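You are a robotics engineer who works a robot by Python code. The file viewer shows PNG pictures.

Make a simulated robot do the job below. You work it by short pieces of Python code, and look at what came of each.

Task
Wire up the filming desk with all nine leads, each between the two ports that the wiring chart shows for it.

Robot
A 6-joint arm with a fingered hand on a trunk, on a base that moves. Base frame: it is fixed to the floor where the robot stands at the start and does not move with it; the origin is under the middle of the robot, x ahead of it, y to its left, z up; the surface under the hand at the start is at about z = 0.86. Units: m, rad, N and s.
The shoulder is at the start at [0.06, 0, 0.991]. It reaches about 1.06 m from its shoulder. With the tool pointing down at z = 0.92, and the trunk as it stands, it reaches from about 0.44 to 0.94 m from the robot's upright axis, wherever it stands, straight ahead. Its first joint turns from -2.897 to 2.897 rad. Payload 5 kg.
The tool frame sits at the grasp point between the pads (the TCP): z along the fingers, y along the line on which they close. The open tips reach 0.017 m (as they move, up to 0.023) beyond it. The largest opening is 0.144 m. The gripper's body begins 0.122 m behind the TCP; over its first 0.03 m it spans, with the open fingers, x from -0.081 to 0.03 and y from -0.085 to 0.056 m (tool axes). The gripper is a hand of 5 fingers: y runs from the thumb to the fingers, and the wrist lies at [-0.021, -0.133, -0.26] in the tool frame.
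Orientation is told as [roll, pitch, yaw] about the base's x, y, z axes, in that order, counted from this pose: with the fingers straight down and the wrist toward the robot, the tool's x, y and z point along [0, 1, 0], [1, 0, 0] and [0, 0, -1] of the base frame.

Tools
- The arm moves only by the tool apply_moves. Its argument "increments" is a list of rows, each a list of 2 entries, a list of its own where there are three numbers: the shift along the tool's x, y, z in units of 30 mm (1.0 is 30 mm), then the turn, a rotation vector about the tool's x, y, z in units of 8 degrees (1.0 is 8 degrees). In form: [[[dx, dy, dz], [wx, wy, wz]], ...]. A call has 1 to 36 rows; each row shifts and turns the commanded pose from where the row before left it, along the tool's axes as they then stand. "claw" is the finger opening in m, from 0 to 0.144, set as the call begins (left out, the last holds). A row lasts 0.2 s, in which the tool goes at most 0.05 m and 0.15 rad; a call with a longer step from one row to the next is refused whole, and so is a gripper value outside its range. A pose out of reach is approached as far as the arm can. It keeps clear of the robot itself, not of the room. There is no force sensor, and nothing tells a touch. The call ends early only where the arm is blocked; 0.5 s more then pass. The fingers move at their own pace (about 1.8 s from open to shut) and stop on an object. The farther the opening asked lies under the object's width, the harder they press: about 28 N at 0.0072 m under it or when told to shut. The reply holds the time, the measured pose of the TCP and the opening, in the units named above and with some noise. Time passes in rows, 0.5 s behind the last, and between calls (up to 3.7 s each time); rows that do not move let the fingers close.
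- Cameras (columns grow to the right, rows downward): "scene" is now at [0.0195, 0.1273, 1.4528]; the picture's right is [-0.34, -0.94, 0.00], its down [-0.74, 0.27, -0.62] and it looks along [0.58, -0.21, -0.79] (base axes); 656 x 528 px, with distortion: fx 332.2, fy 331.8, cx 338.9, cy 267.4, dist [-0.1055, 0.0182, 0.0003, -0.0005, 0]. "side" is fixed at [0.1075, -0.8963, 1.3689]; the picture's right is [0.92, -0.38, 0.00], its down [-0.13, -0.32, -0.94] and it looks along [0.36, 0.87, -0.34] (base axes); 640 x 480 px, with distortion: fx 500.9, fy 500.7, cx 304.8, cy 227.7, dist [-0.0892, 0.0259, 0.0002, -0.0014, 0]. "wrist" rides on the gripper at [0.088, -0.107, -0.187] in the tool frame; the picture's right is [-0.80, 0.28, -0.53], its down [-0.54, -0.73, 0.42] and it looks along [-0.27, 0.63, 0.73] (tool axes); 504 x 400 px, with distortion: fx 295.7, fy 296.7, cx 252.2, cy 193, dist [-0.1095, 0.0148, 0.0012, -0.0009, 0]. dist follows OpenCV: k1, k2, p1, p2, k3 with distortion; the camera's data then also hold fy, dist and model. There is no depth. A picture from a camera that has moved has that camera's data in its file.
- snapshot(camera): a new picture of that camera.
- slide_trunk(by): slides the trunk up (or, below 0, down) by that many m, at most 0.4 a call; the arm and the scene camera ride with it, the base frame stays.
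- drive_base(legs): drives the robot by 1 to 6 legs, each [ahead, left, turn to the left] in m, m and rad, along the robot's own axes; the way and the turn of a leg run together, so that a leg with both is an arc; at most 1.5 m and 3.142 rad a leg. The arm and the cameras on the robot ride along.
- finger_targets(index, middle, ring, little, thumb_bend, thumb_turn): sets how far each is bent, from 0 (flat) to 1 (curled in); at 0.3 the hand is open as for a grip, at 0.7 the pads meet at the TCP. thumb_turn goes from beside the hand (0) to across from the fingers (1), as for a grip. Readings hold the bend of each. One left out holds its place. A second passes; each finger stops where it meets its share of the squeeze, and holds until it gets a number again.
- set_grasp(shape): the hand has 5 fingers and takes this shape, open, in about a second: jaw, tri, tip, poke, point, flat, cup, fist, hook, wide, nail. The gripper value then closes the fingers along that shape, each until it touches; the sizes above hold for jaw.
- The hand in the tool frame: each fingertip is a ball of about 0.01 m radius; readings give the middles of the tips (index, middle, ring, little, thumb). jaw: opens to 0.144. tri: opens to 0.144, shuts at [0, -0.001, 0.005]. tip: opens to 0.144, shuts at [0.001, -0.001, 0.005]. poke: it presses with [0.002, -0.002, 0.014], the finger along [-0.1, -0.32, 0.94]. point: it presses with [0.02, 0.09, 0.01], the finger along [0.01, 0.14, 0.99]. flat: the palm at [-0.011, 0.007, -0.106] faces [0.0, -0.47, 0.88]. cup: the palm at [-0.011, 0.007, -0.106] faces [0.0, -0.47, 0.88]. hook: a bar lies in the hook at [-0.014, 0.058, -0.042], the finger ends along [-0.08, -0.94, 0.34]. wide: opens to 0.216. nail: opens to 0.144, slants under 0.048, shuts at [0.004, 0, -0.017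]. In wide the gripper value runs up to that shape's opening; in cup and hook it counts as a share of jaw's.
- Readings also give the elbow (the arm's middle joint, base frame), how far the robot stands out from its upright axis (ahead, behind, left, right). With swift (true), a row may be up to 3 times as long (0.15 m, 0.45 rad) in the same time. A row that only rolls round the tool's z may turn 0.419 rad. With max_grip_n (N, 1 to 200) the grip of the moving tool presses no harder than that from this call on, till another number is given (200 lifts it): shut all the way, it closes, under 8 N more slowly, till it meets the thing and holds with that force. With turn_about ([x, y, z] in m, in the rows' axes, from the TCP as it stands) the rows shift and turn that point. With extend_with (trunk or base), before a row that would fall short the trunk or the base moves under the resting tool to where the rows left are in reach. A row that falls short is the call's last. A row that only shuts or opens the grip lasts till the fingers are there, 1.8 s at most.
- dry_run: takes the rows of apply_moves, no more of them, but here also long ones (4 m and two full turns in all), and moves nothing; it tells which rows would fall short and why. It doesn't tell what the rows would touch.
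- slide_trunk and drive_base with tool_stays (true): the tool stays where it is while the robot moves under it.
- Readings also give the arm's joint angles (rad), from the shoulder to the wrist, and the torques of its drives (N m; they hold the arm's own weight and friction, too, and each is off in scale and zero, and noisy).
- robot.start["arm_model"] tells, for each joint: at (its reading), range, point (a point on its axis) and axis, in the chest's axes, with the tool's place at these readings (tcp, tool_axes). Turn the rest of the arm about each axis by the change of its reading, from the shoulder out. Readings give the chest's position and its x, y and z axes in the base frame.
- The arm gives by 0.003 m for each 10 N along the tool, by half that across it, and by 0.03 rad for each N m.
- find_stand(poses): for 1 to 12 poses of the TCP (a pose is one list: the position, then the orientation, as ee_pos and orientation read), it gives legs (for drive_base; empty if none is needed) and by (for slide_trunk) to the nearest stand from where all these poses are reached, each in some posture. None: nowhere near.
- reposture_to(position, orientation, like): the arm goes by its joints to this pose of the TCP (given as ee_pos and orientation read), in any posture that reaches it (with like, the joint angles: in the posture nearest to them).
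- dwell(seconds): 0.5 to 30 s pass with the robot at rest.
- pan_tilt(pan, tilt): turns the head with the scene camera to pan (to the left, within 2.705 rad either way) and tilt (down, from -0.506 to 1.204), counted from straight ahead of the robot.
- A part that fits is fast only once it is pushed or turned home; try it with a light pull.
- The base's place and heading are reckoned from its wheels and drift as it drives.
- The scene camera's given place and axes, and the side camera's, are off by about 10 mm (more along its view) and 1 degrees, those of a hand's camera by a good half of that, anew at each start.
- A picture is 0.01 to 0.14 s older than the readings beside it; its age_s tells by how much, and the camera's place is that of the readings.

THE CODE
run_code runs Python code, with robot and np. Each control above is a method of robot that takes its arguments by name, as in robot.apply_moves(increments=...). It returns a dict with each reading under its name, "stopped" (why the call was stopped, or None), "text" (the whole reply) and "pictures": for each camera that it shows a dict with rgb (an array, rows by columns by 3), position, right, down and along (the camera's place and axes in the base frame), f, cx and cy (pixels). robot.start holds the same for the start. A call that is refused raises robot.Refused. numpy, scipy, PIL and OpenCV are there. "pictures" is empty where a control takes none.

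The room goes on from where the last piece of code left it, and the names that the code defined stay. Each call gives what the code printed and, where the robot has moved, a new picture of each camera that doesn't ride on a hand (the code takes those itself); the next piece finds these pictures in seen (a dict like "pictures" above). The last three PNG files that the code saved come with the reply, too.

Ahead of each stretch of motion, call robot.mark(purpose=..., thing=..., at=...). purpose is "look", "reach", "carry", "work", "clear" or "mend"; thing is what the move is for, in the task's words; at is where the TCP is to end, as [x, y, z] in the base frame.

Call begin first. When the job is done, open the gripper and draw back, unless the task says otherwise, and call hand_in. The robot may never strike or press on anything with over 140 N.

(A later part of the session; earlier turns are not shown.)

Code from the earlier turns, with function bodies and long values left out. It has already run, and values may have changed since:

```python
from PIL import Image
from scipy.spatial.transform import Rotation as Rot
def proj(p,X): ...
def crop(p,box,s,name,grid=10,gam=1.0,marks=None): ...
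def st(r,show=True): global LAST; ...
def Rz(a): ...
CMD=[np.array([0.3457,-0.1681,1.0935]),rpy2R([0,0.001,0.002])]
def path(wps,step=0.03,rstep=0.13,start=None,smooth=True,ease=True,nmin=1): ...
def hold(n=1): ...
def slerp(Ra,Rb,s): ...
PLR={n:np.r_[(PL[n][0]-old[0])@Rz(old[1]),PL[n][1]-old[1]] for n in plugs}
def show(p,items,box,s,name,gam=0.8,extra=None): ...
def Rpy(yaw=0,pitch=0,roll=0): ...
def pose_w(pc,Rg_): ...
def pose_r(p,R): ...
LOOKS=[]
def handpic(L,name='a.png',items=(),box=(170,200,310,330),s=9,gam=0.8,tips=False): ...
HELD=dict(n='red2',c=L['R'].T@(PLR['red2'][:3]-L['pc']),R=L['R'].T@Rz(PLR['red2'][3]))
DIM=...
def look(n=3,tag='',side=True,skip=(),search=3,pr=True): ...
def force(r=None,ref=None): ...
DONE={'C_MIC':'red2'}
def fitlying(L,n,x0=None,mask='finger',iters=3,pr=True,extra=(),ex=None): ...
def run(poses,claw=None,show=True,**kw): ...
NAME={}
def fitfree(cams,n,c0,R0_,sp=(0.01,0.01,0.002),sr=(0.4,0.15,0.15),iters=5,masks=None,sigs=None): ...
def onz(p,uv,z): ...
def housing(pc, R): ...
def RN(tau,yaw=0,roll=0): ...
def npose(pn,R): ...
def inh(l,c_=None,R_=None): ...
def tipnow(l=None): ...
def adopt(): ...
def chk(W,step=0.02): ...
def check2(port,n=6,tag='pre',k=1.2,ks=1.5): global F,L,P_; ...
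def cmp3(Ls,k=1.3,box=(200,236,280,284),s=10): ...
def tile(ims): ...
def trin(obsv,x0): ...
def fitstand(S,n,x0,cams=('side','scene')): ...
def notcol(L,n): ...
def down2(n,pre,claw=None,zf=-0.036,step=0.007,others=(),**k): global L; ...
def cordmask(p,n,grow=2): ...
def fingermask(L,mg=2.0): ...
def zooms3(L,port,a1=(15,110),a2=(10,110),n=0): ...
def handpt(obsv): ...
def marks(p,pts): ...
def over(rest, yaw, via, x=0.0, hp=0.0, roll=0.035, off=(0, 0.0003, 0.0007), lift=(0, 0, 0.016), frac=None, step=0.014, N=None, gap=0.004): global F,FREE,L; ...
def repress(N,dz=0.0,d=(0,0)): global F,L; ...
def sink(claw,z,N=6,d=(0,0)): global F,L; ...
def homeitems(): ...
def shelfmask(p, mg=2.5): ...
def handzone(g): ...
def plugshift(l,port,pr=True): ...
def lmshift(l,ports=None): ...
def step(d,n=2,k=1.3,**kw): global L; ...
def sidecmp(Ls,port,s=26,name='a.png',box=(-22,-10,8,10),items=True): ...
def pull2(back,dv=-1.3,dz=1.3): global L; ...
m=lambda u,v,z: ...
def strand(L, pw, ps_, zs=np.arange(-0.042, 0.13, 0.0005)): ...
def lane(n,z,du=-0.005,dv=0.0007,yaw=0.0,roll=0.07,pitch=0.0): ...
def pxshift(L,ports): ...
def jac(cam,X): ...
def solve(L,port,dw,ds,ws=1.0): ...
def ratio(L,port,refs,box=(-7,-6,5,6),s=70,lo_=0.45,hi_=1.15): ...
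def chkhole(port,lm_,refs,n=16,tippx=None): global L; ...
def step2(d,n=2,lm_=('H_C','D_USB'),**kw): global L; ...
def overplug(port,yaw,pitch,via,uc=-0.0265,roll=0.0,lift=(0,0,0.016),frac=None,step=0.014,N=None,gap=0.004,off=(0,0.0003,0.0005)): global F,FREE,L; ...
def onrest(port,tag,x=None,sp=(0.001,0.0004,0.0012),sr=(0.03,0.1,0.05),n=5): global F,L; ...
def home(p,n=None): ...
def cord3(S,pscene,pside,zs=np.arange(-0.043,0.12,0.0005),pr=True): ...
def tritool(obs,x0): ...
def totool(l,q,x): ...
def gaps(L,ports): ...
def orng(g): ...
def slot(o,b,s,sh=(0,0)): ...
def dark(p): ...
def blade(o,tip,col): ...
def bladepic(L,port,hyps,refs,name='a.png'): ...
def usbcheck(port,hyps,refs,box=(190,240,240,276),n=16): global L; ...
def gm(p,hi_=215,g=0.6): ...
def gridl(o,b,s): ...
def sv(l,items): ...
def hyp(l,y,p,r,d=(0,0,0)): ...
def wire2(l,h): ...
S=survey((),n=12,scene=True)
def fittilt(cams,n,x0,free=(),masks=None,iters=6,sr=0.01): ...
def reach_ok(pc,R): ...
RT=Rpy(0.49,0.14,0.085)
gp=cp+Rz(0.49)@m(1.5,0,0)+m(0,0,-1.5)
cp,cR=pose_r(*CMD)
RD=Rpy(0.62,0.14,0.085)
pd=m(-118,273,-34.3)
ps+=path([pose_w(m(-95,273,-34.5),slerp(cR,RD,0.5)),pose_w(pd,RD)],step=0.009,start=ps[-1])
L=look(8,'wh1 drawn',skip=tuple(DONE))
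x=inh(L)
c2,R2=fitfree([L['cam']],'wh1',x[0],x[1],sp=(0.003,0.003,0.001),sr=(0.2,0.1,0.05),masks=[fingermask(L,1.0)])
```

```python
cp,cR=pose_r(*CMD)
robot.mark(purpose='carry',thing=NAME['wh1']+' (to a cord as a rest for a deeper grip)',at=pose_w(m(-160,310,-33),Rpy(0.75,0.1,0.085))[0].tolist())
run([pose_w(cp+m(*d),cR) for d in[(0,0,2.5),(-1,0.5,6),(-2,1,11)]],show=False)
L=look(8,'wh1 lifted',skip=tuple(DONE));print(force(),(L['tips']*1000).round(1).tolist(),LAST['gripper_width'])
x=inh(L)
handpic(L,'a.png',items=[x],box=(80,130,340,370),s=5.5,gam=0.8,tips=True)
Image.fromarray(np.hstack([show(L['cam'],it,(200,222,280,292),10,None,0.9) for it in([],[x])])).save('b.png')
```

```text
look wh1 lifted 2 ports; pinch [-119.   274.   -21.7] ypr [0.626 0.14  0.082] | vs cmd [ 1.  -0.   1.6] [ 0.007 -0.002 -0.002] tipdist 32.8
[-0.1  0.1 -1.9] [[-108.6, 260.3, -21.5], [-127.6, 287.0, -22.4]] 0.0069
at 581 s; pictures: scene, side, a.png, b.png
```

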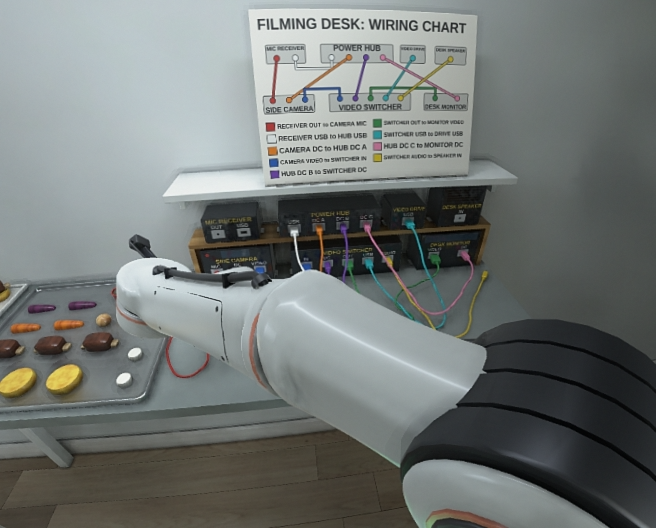

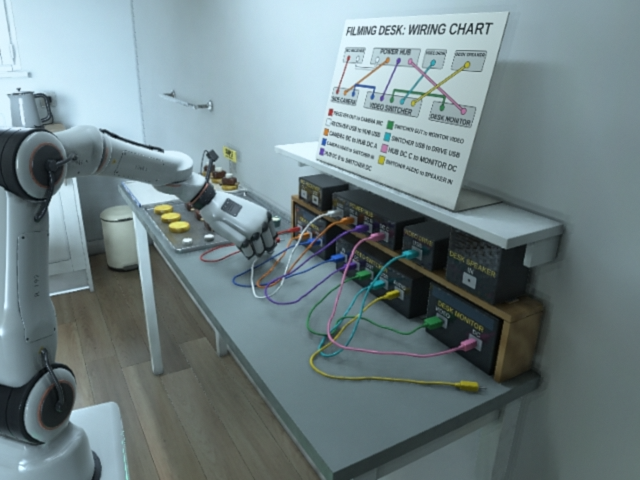

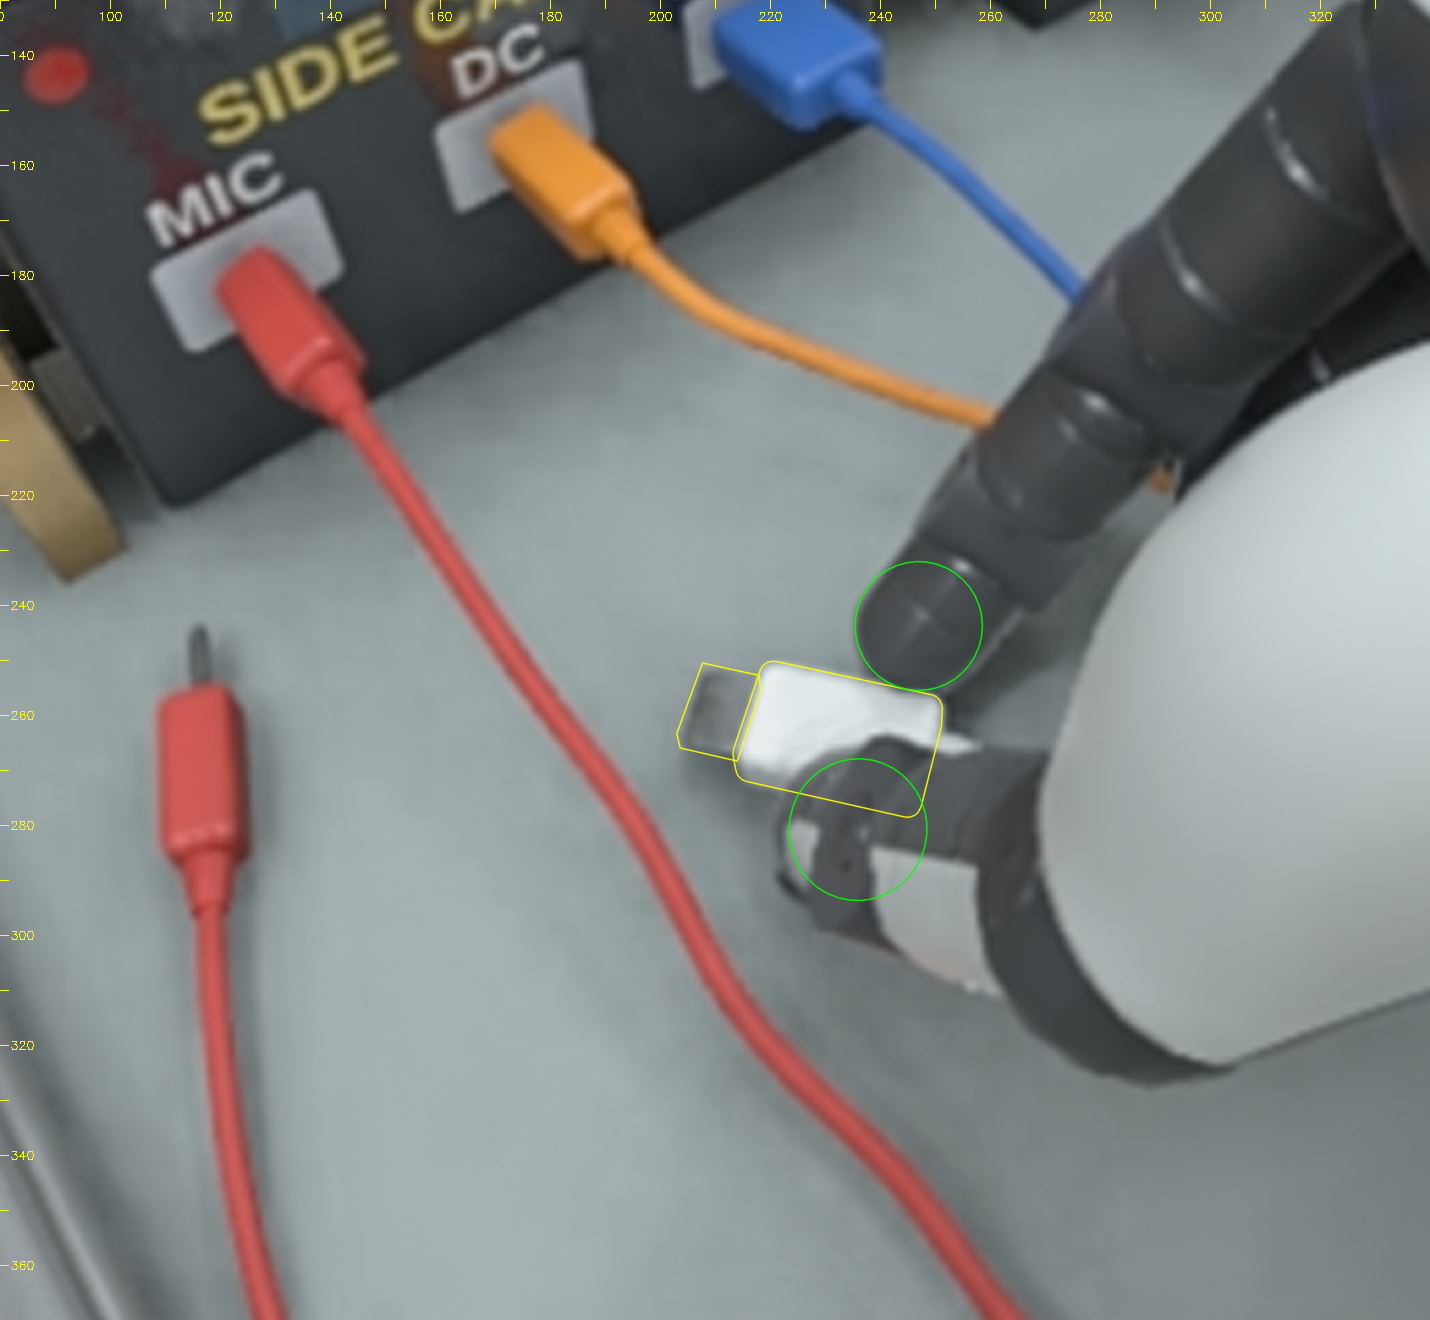

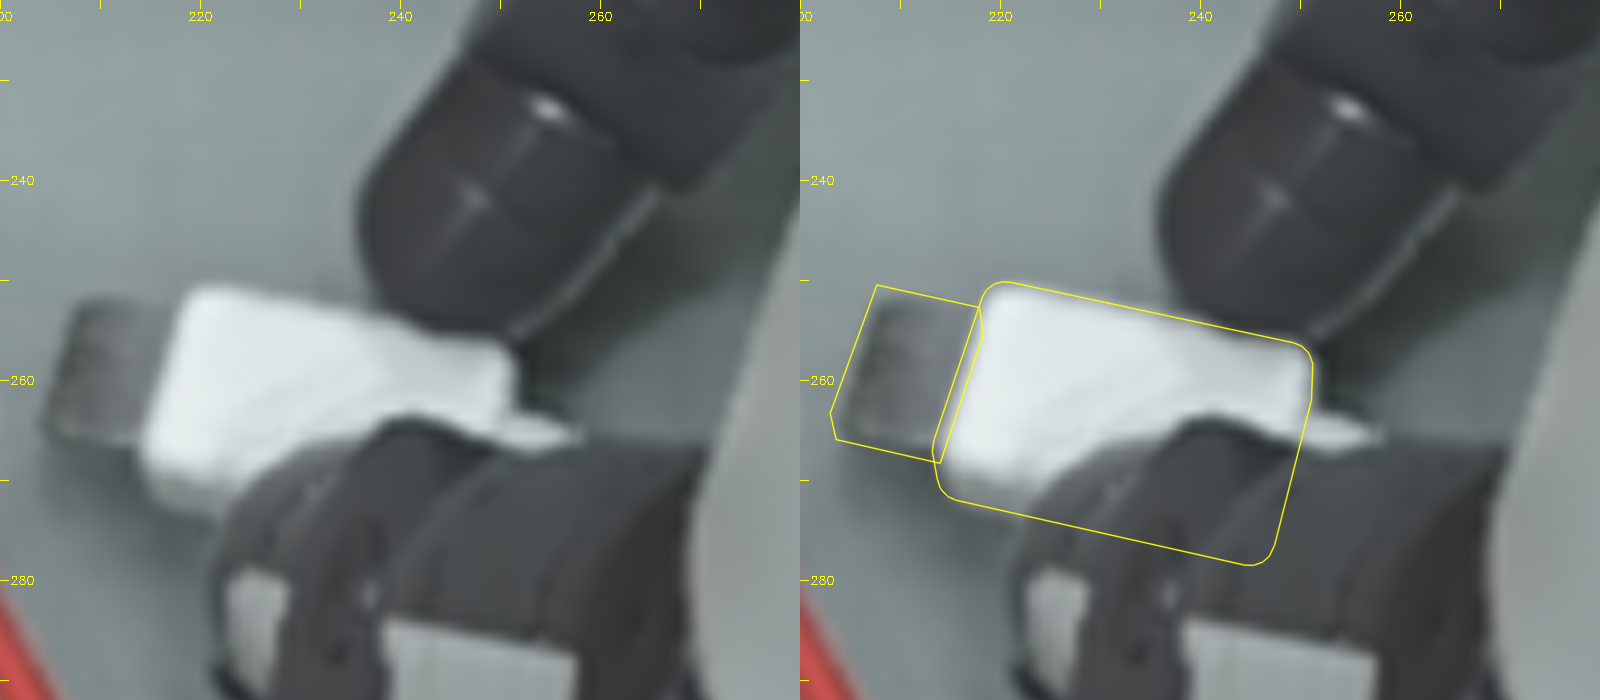

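```python
PLR['red1']=fitlying(L,'red1')
cp,cR=pose_r(*CMD)
RE=Rpy(-0.09,0.0,0.06)
pr_=PLR['red1'][:3]+Rz(PLR['red1'][3])@m(-5,0,0);pe=np.r_[pr_[:2],-0.0195]
robot.mark(purpose='carry',thing=NAME['wh1']+' (seat it deeper in the pinch on a lying plug)',at=pose_w(pe-[0,0,0.01],RE)[0].tolist())
W=[(m(-118,280,4),slerp(cR,RE,0.12)),(m(-108,312,12),slerp(cR,RE,0.5)),(m(-85,349,6),slerp(cR,RE,0.9)),(pe+m(-2,0,10),RE),(pe,RE)]
ps=path([pose_w(*w) for w in W],step=0.013,rstep=0.09);print(len(ps),min(housing(*pose_r(*p)) for p in ps))
run(ps,show=False)
L=look(8,'wh1 over red1',skip=tuple(DONE));print(force(),(L['tips']*1000).round(1).tolist(),LAST['gripper_width'])
x=inh(L)
handpic(L,'a.png',items=[x,(PLR['red1'][:3],Rz(PLR['red1'][3]),'aud')],box=(120,150,340,350),s=6.5,gam=0.8,tips=True)
Image.fromarray(np.hstack([show(L['cam'],it,(195,222,275,292),10,None,0.9) for it in([],[x,(PLR['red1'][:3],Rz(PLR['red1'][3]),'aud')])])).save('b.png')
crop(L['side'],(170,180,350,300),9,'c.png',grid=10,gam=0.8)
```

```text
lying red1 [-66.7 353.9 -38.9] -0.206 moved [-0.14  1.7   0.02] cost/n 0.5
14 71.5
look wh1 over red1 2 ports; pinch [-72.1 354.1 -18.6] ypr [-0.086  0.003  0.059] | vs cmd [-0.5 -0.8  0.9] [ 0.004  0.003 -0.   ] tipdist 32.5
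[-2.7 -0.1  2.8] [[-73.2, 337.0, -17.9], [-69.4, 369.3, -18.3]] 0.0068
at 584 s; pictures: scene, side, a.png, b.png, c.png
```

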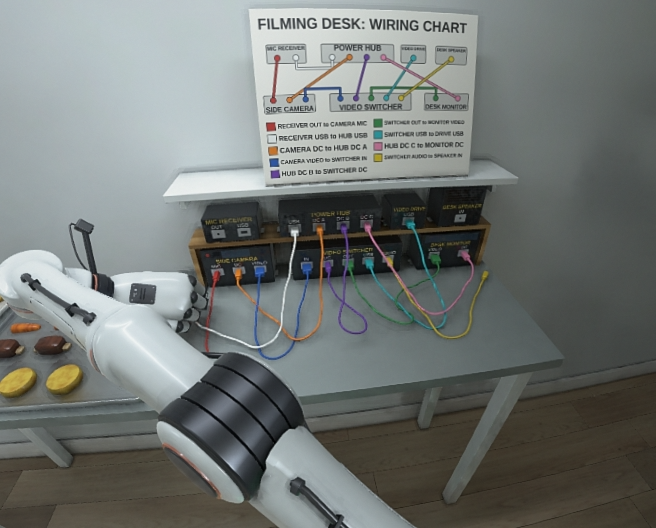

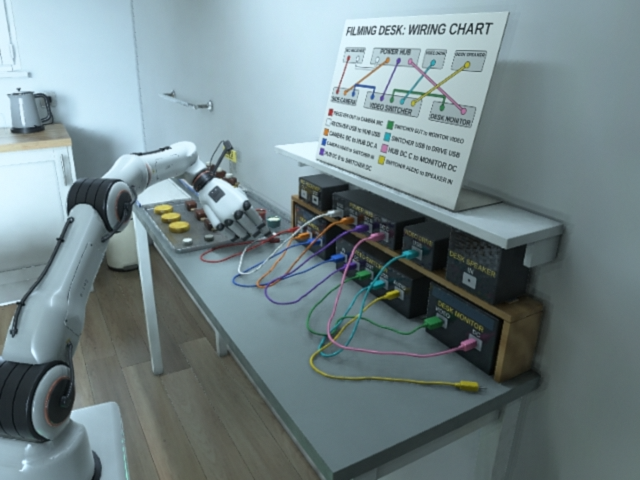

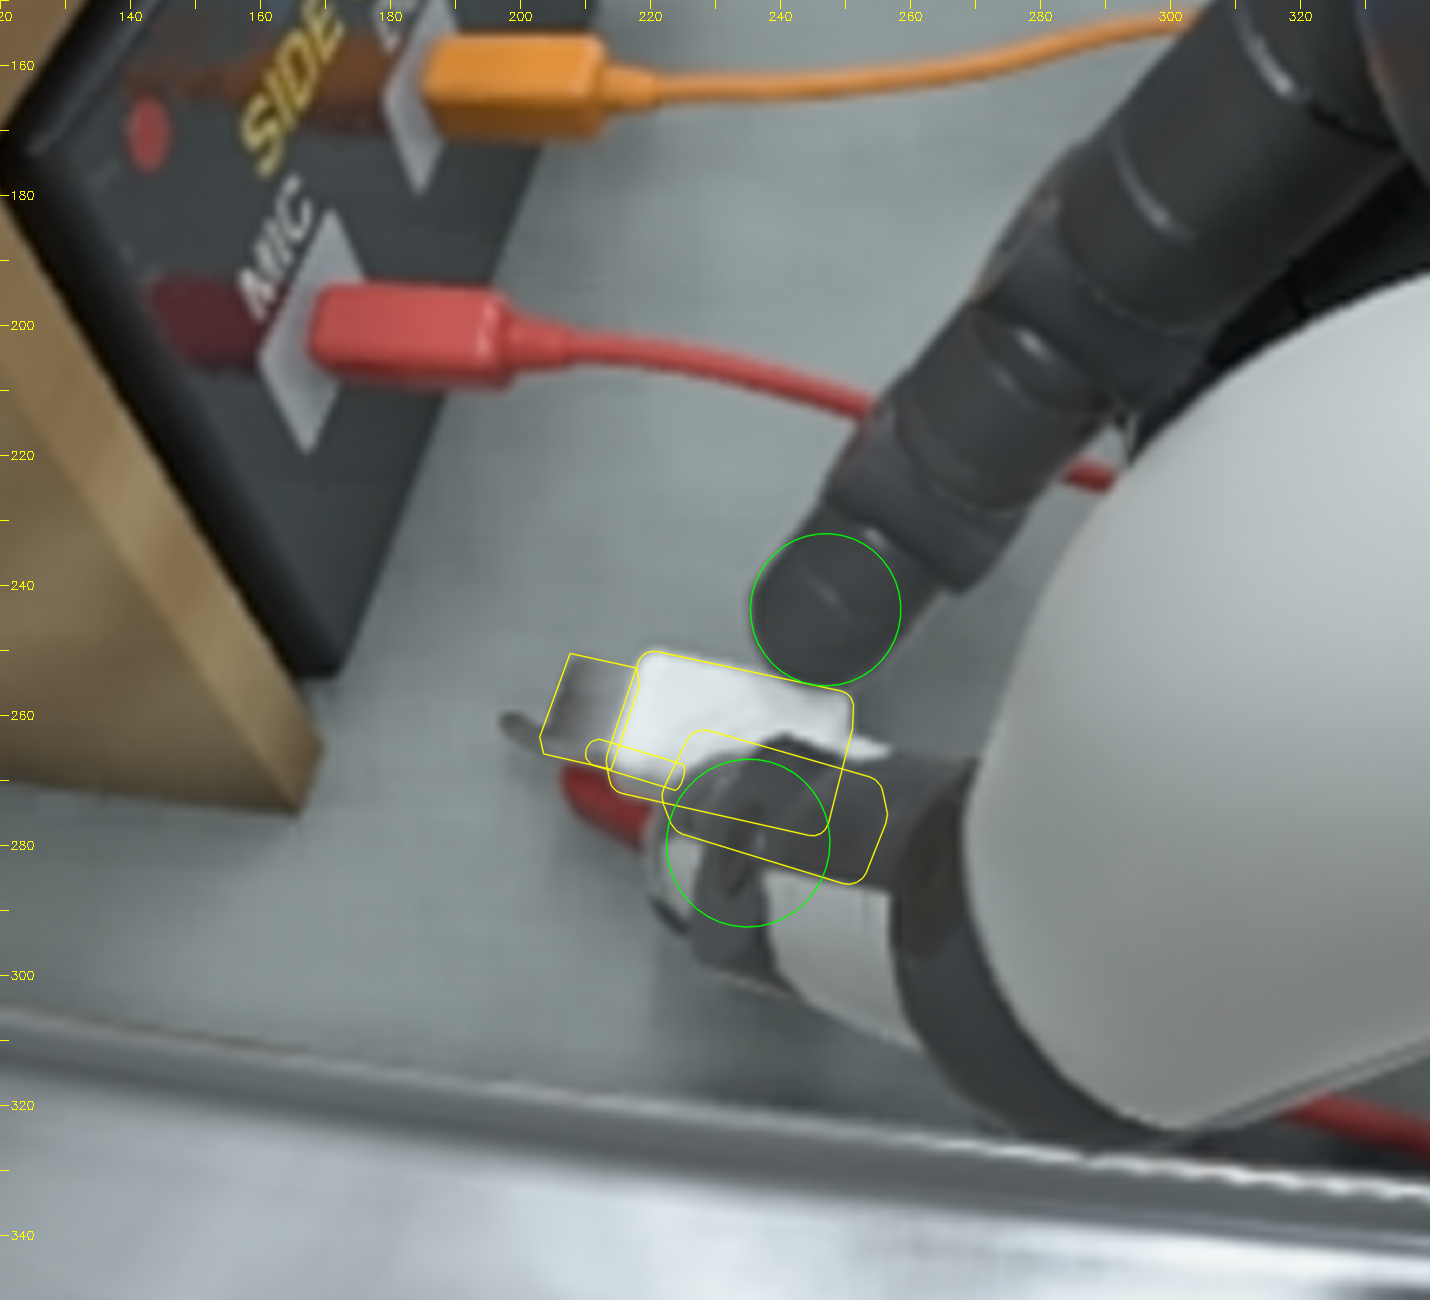

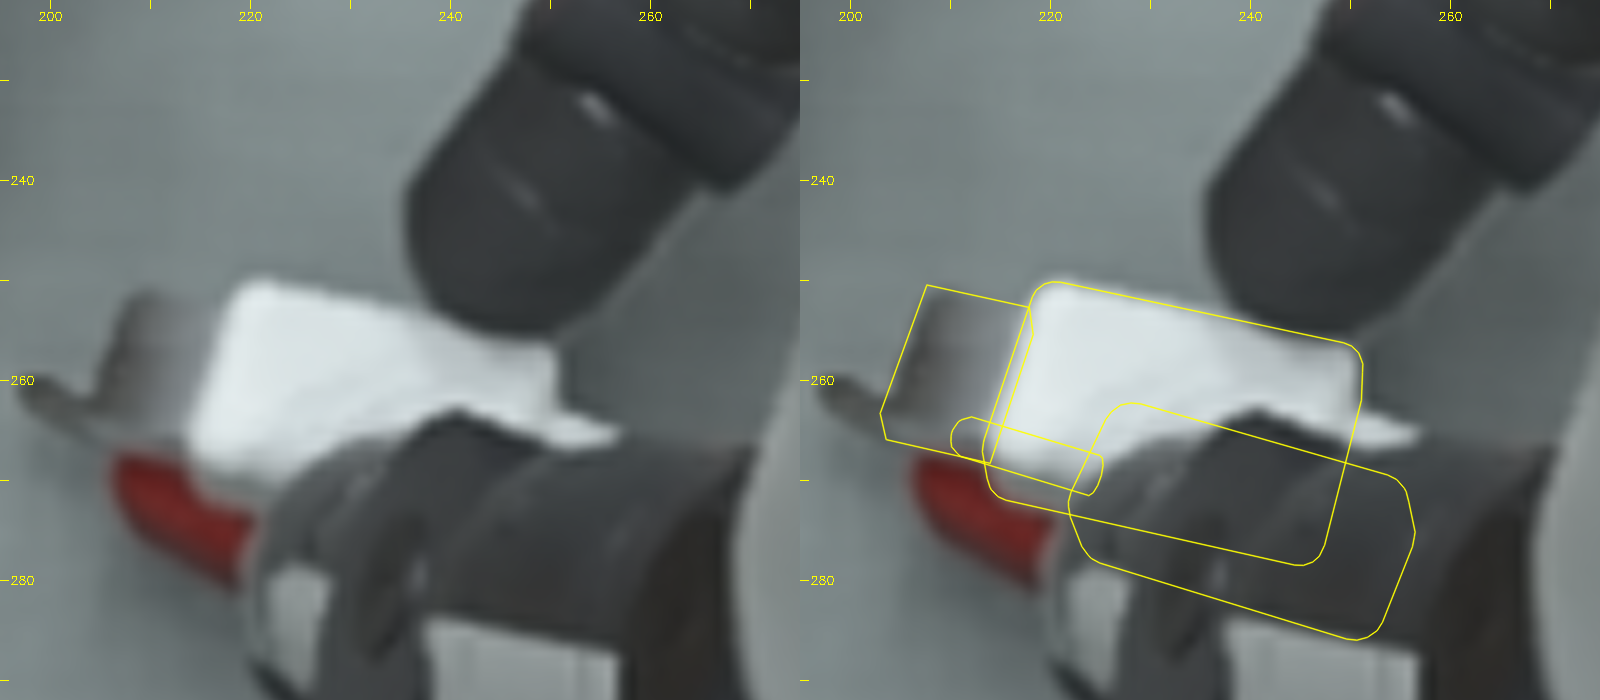

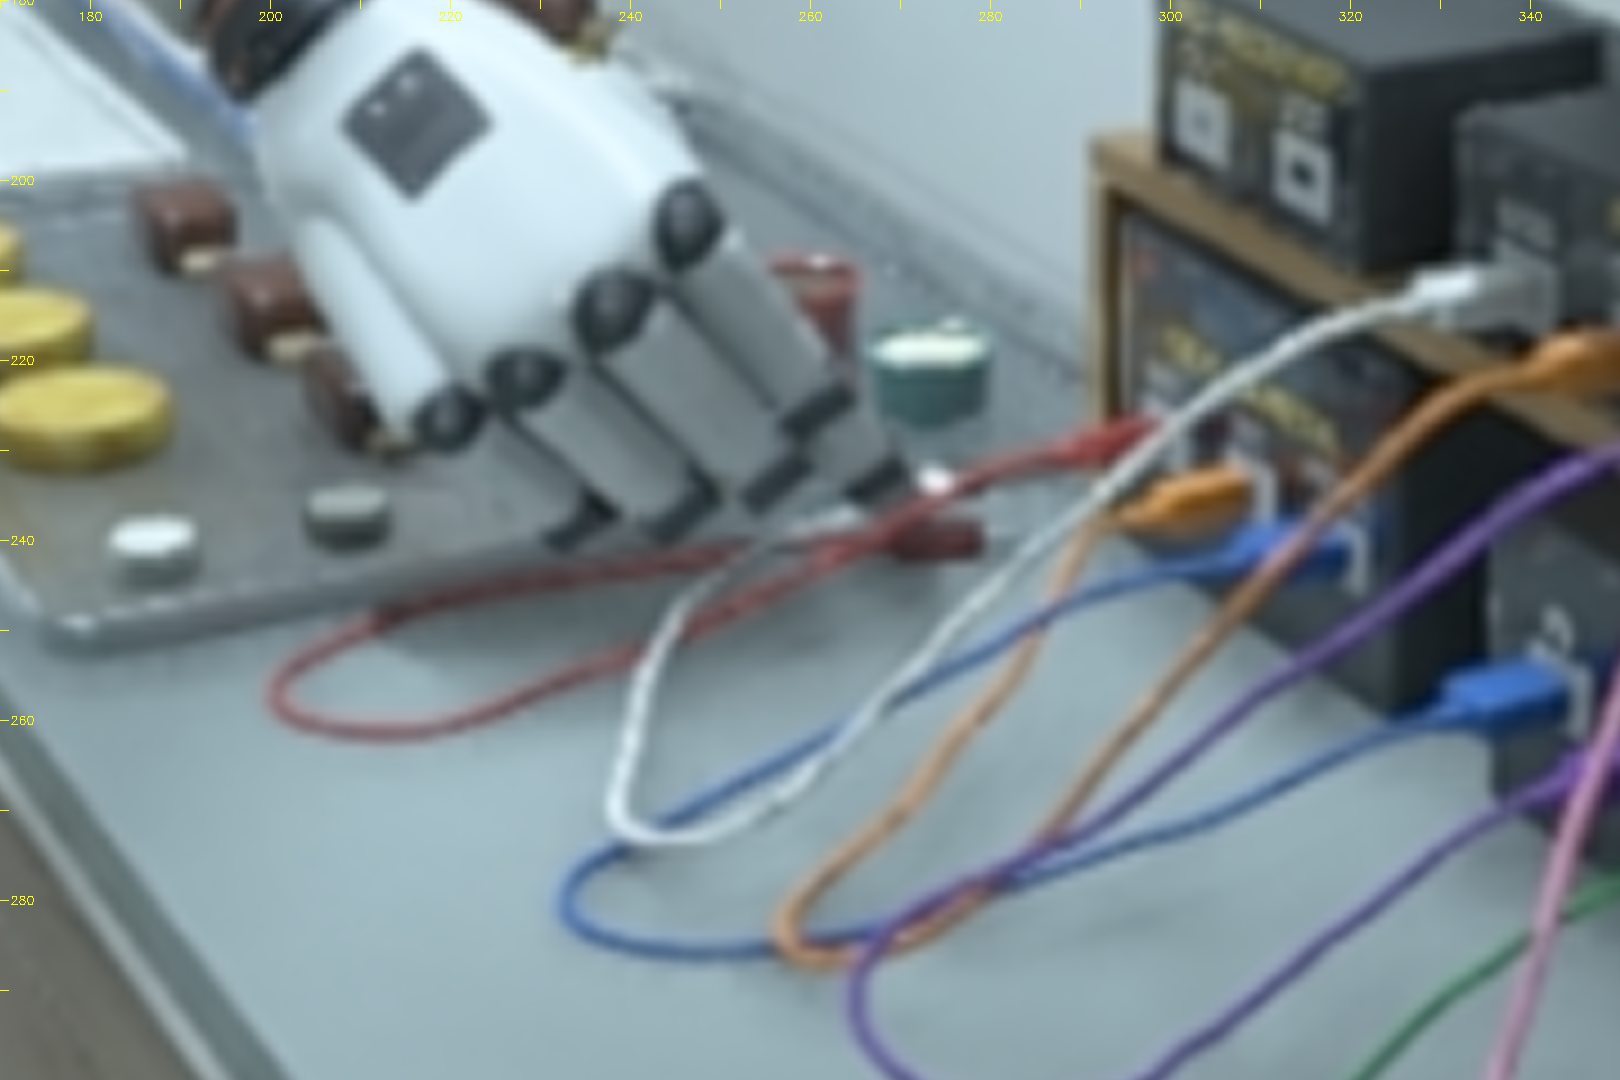

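```python
Ll=[l for l in LOOKS if l.get('tag')=='wh1 lifted'][-1]
print((onz(Ll['cam'],(117,270),-0.036)*1000).round(1))
x0=np.r_[onz(Ll['cam'],(117,270),-0.037)[:2],-0.0389,-0.28]
PLR['red1']=fitlying(Ll,'red1',x0=x0,iters=5)
it=(PLR['red1'][:3],Rz(PLR['red1'][3]),'aud')
Image.fromarray(np.hstack([show(Ll['cam'],[it],(85,235,155,305),10,None,0.9),show(L['cam'],[it,inh(L)],(185,222,275,292),10,None,0.9)])).save('b.png')
```

```text
[-52.5 354.9 -36. ]
lying red1 [-52.4 354.1 -38.9] -0.336 moved [-0.53 -0.84 -0.06] cost/n 0.5
at 584 s; pictures: b.png
```

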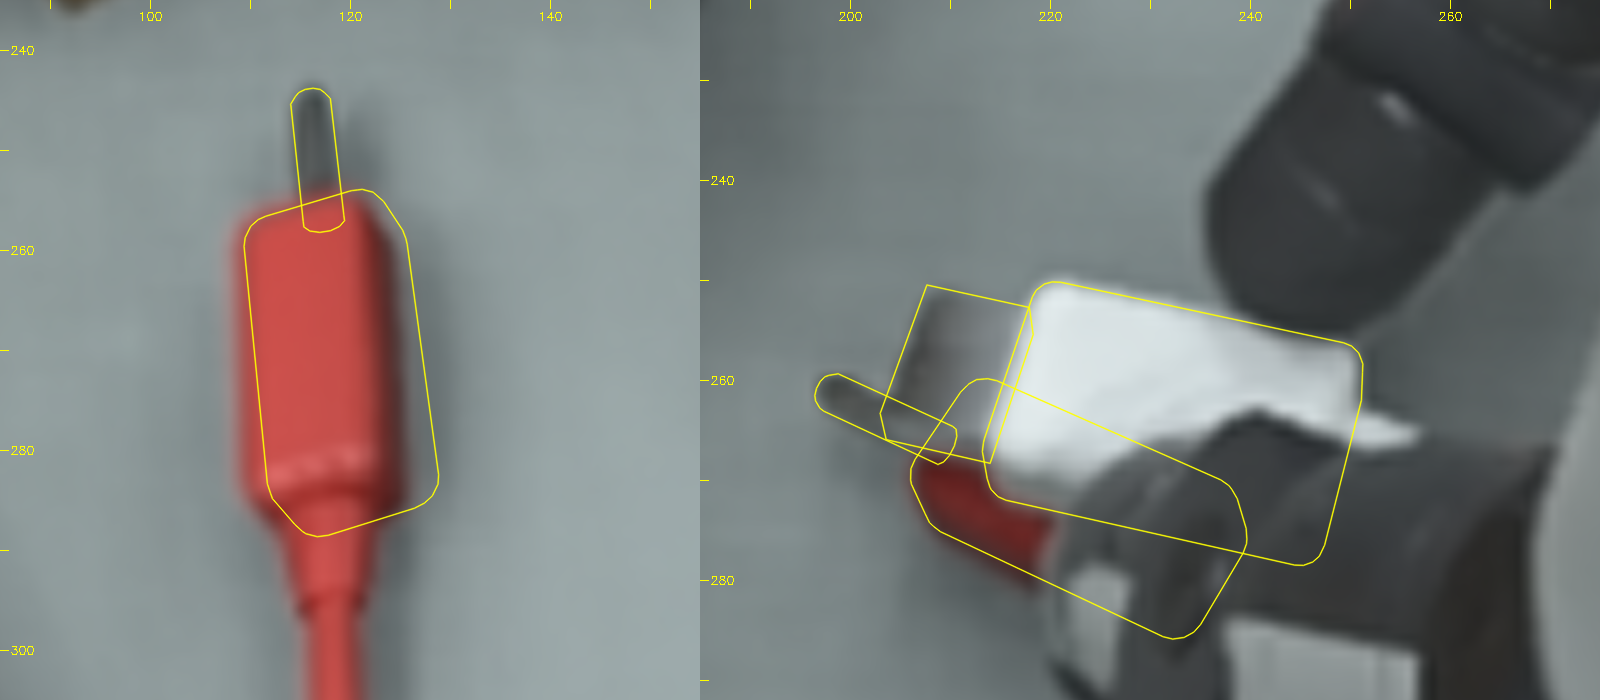

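```python
PLR['red1']=np.array([-0.0526,0.3550,-0.0389,-0.38])
RE=Rpy(-0.2,-0.02,0.05)
cp,cR=pose_r(*CMD)
pe=m(-57.8,358.0,-25.5)
robot.mark(purpose='carry',thing=NAME['wh1']+' (seat it deeper in the pinch on a lying plug)',at=pose_w(pe-[0,0,0.005],RE)[0].tolist())
run([pose_w(m(-65,356.5,-19.5),slerp(cR,RE,0.5)),pose_w(m(-58.5,357.8,-20.5),RE),pose_w(m(-57.8,358,-23),RE),pose_w(pe,RE)],show=False)
def stackpic(tag,n=8):
    global L
    L=look(n,tag,skip=tuple(DONE));print(force(),(L['tips']*1000).round(1).tolist(),LAST['gripper_width'],LAST['fingertips'][0],LAST['fingertips'][4])
    it=[(PLR['red1'][:3],Rz(PLR['red1'][3]),'aud'),inh(L)]
    Image.fromarray(np.hstack([show(L['cam'],y,(195,222,275,292),10,None,0.9) for y in([],it)])).save('b.png')
    b=proj(L['side'],PLR['red1'][:3])[0];bx=(b[0]-20,b[1]-16,b[0]+14,b[1]+8)
    Image.fromarray(np.hstack([show(L['side'],y,bx,24,None,0.7) for y in([],it)])).save('a.png')
stackpic('wh1 on red1')
```

```text
look wh1 on red1 2 ports; pinch [-57.8 357.2 -22. ] ypr [-0.196 -0.021  0.049] | vs cmd [-0.  -0.8  3.5] [ 0.004 -0.001 -0.001] tipdist 33.1
[-1.5  1.4 -2. ] [[-60.8, 340.3, -21.1], [-52.6, 372.4, -20.8]] 0.0084 [0.0014, 0.0161, 0.0053] [0.0019, -0.017, 0.0049]
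at 585 s; pictures: scene, side, b.png, a.png
```

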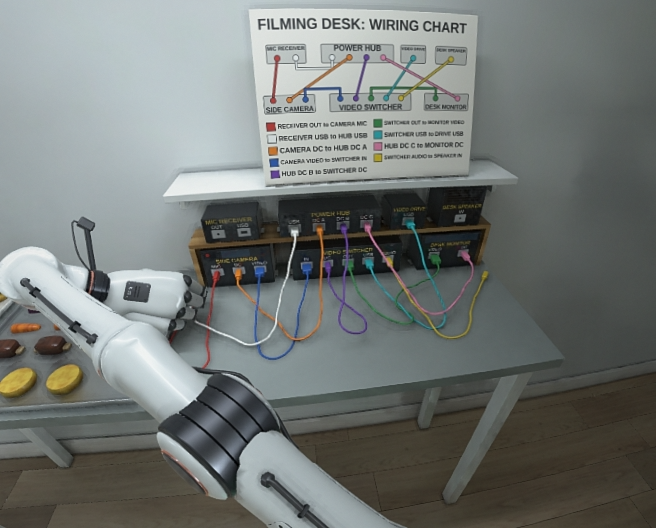

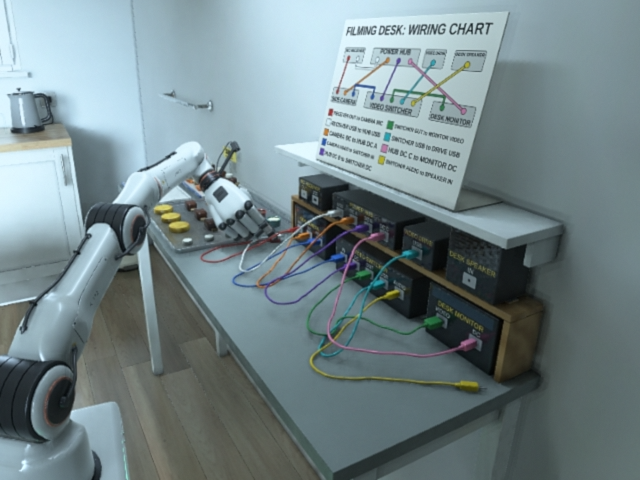

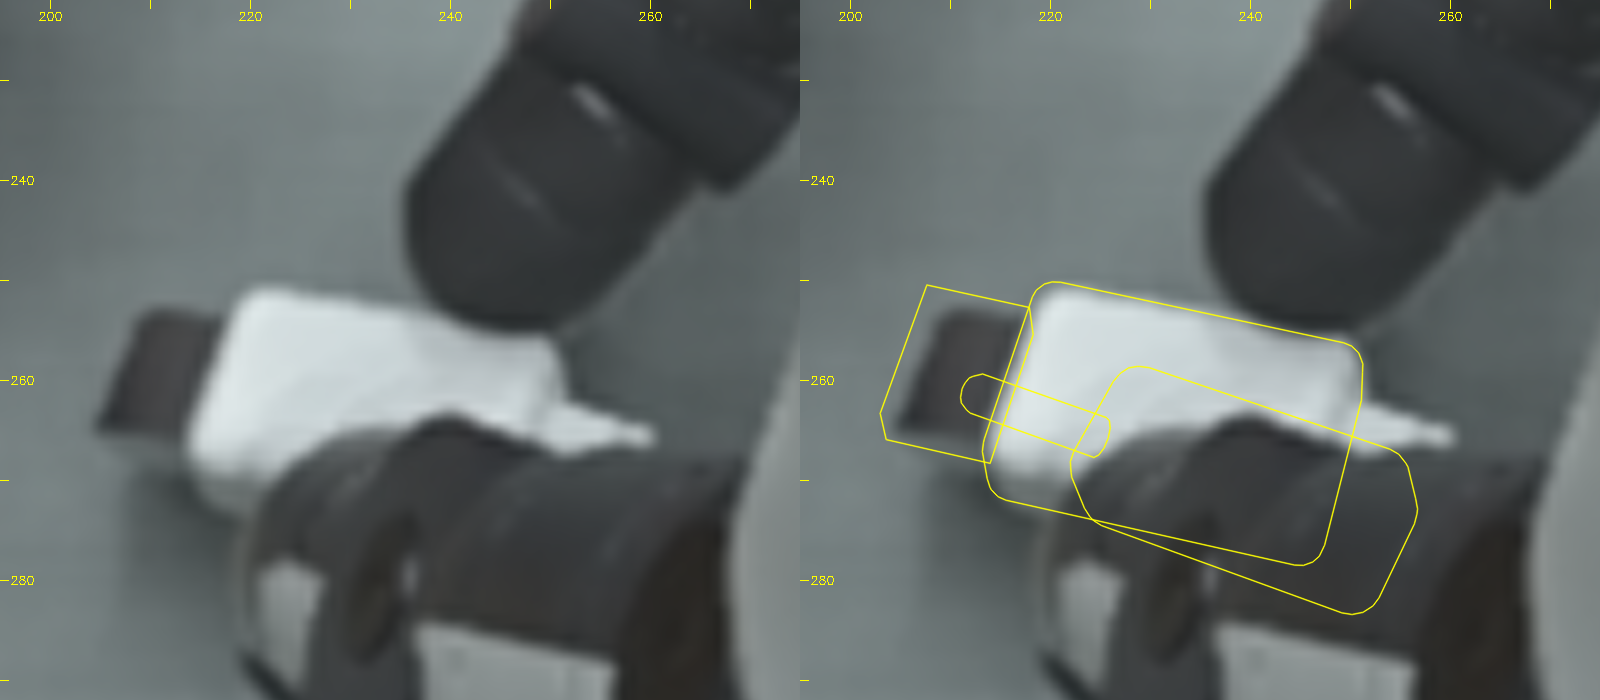

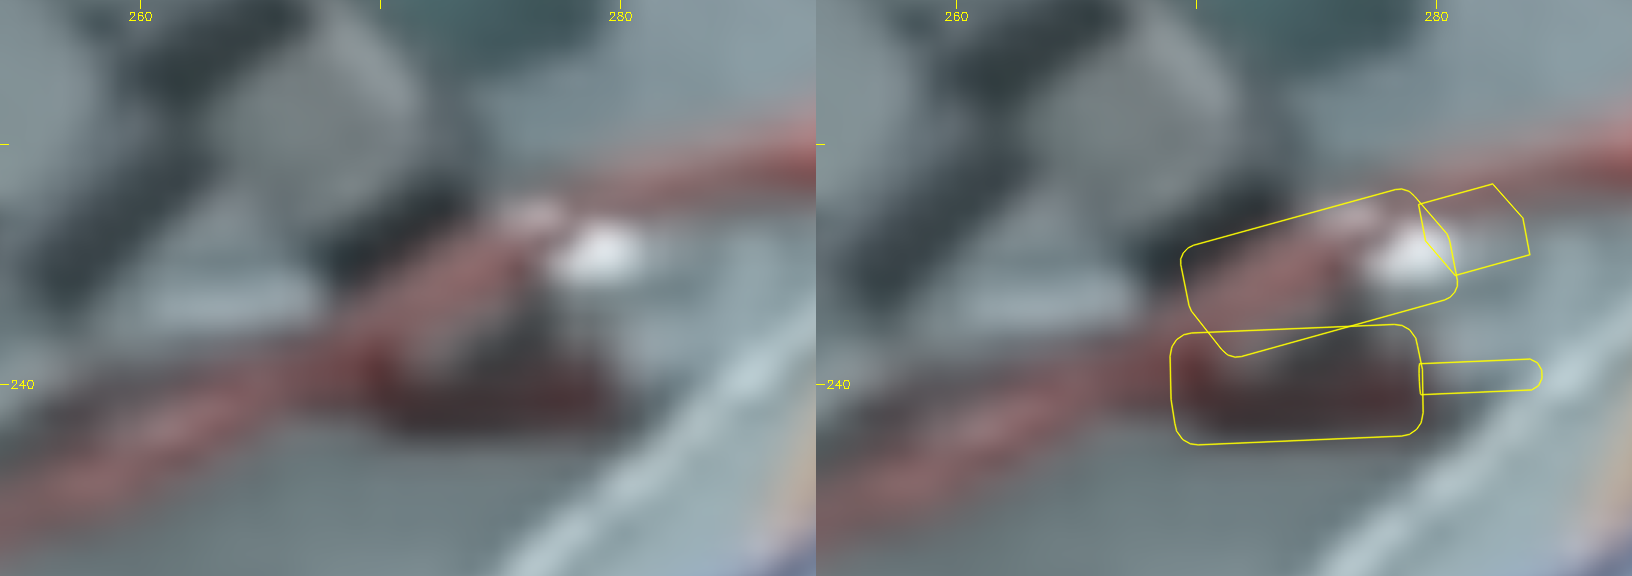

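```python
cp,cR=pose_r(*CMD)
run([pose_w(cp+m(0,0,-1),cR),pose_w(cp+m(0,0,-2.5),cR),pose_w(cp+m(0,0,-4),cR)],claw=0.0,max_grip_n=1,show=False)
stackpic('wh1 sunk')
```

```text
look wh1 sunk 2 ports; pinch [-57.6 356.8 -24. ] ypr [-0.196 -0.024  0.049] | vs cmd [ 0.2 -1.2  5.5] [ 0.004 -0.004 -0.001] tipdist 33.1
[-1.6  1.1 -4.8] [[-60.6, 339.9, -23.1], [-52.4, 372.0, -22.8]] 0.0079 [0.0014, 0.0161, 0.0053] [0.0019, -0.017, 0.0049]
at 586 s; pictures: scene, side, b.png, a.png
```

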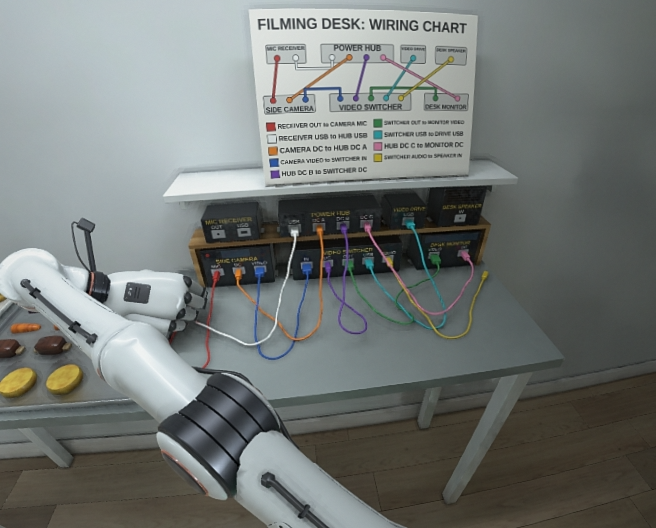

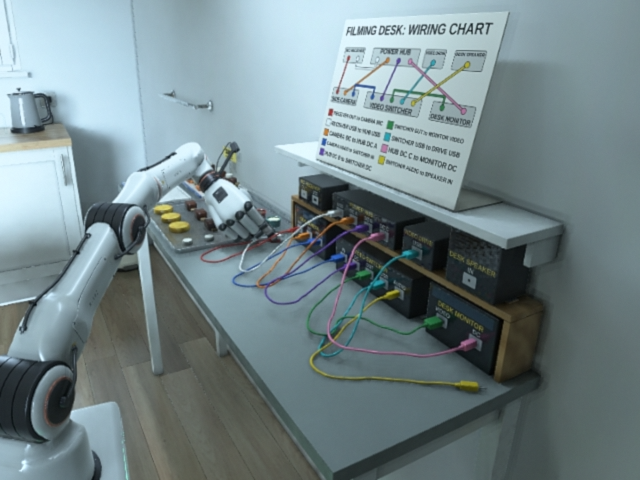

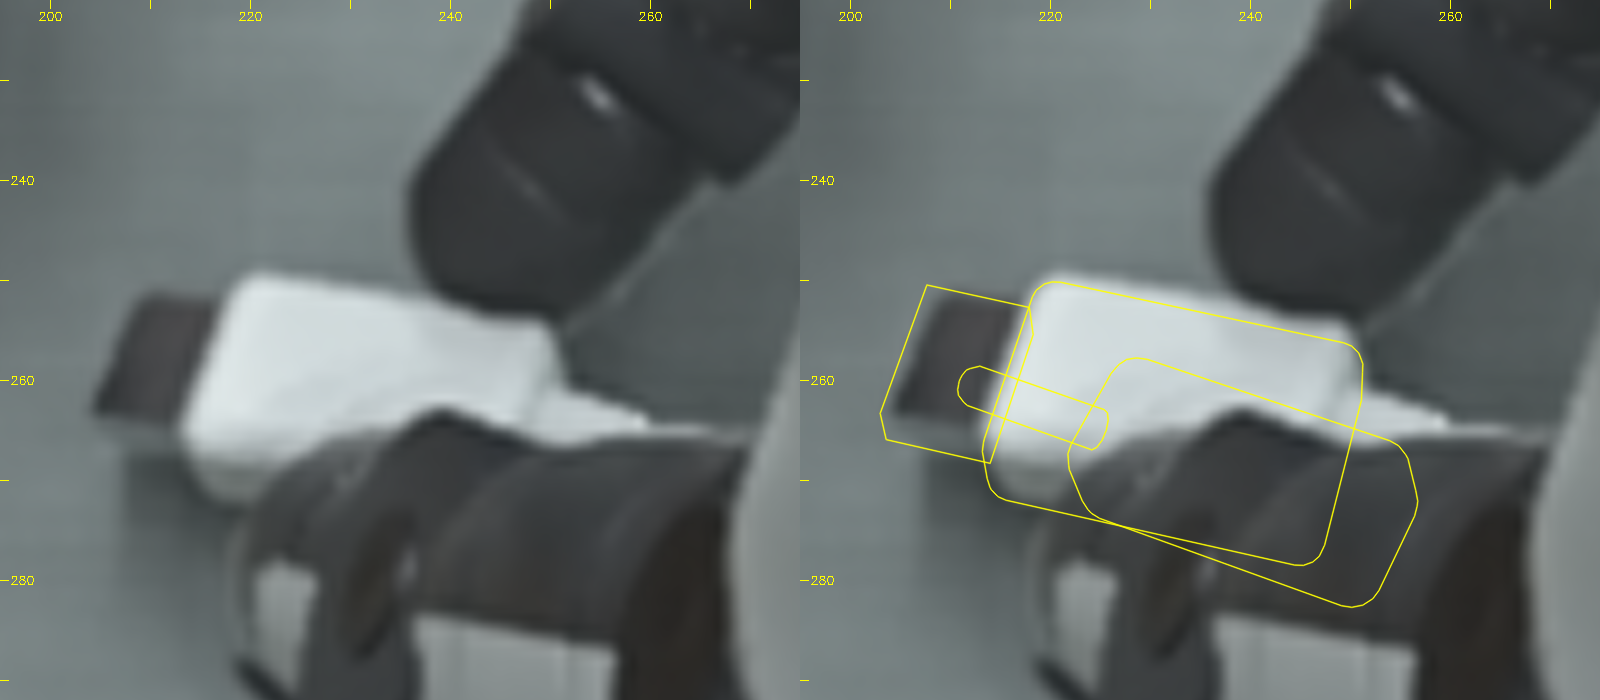

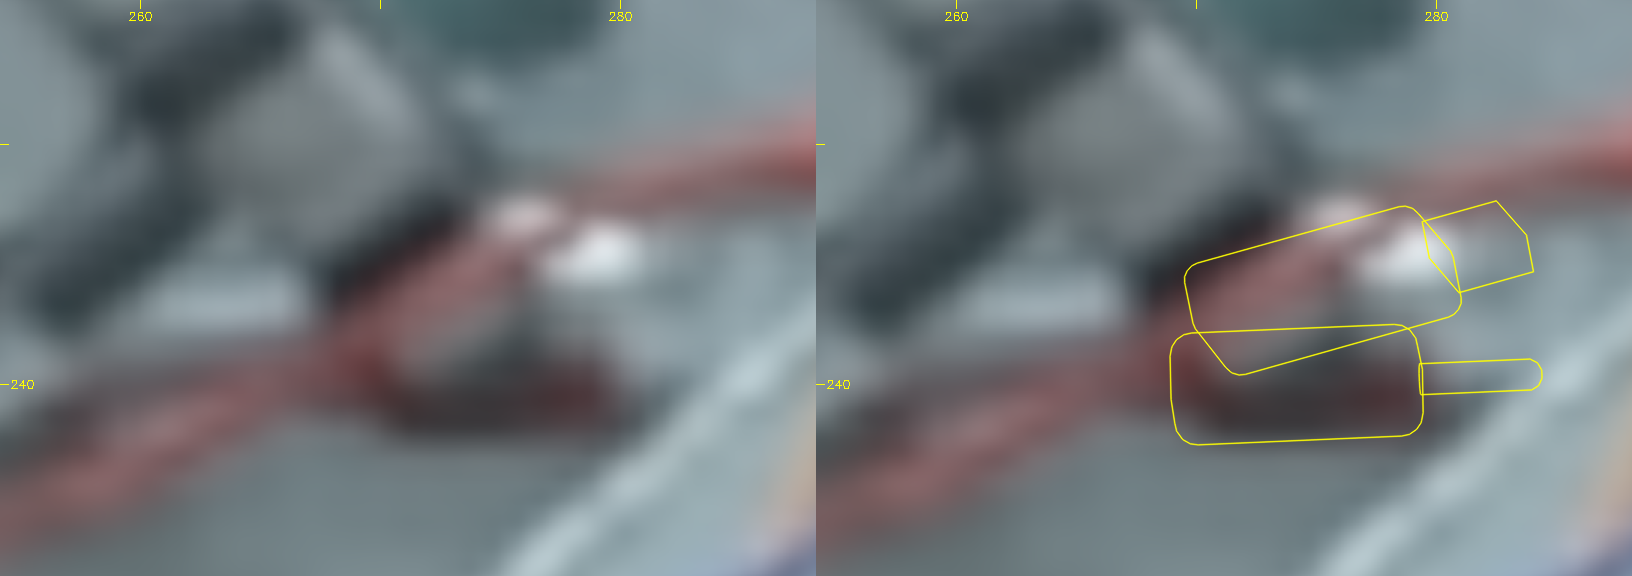

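```python
cp,cR=pose_r(*CMD)
run([pose_w(np.r_[cp[:2],-0.0305],cR),pose_w(np.r_[cp[:2],-0.0312],cR)],claw=0.0145,max_grip_n=5,show=False)
stackpic('wh1 sunk')
```

```text
look wh1 sunk 2 ports; pinch [-57.4 356.8 -29.8] ypr [-0.197 -0.017  0.048] | vs cmd [ 0.4 -1.2  1.4] [ 0.003  0.003 -0.001] tipdist 38.4
[-1.9  1.1  3.3] [[-60.3, 337.3, -29.6], [-50.7, 374.5, -28.2]] 0.0123 [0.0015, 0.0186, 0.0063] [0.0028, -0.0198, 0.0051]
at 588 s; pictures: scene, side, b.png, a.png
```

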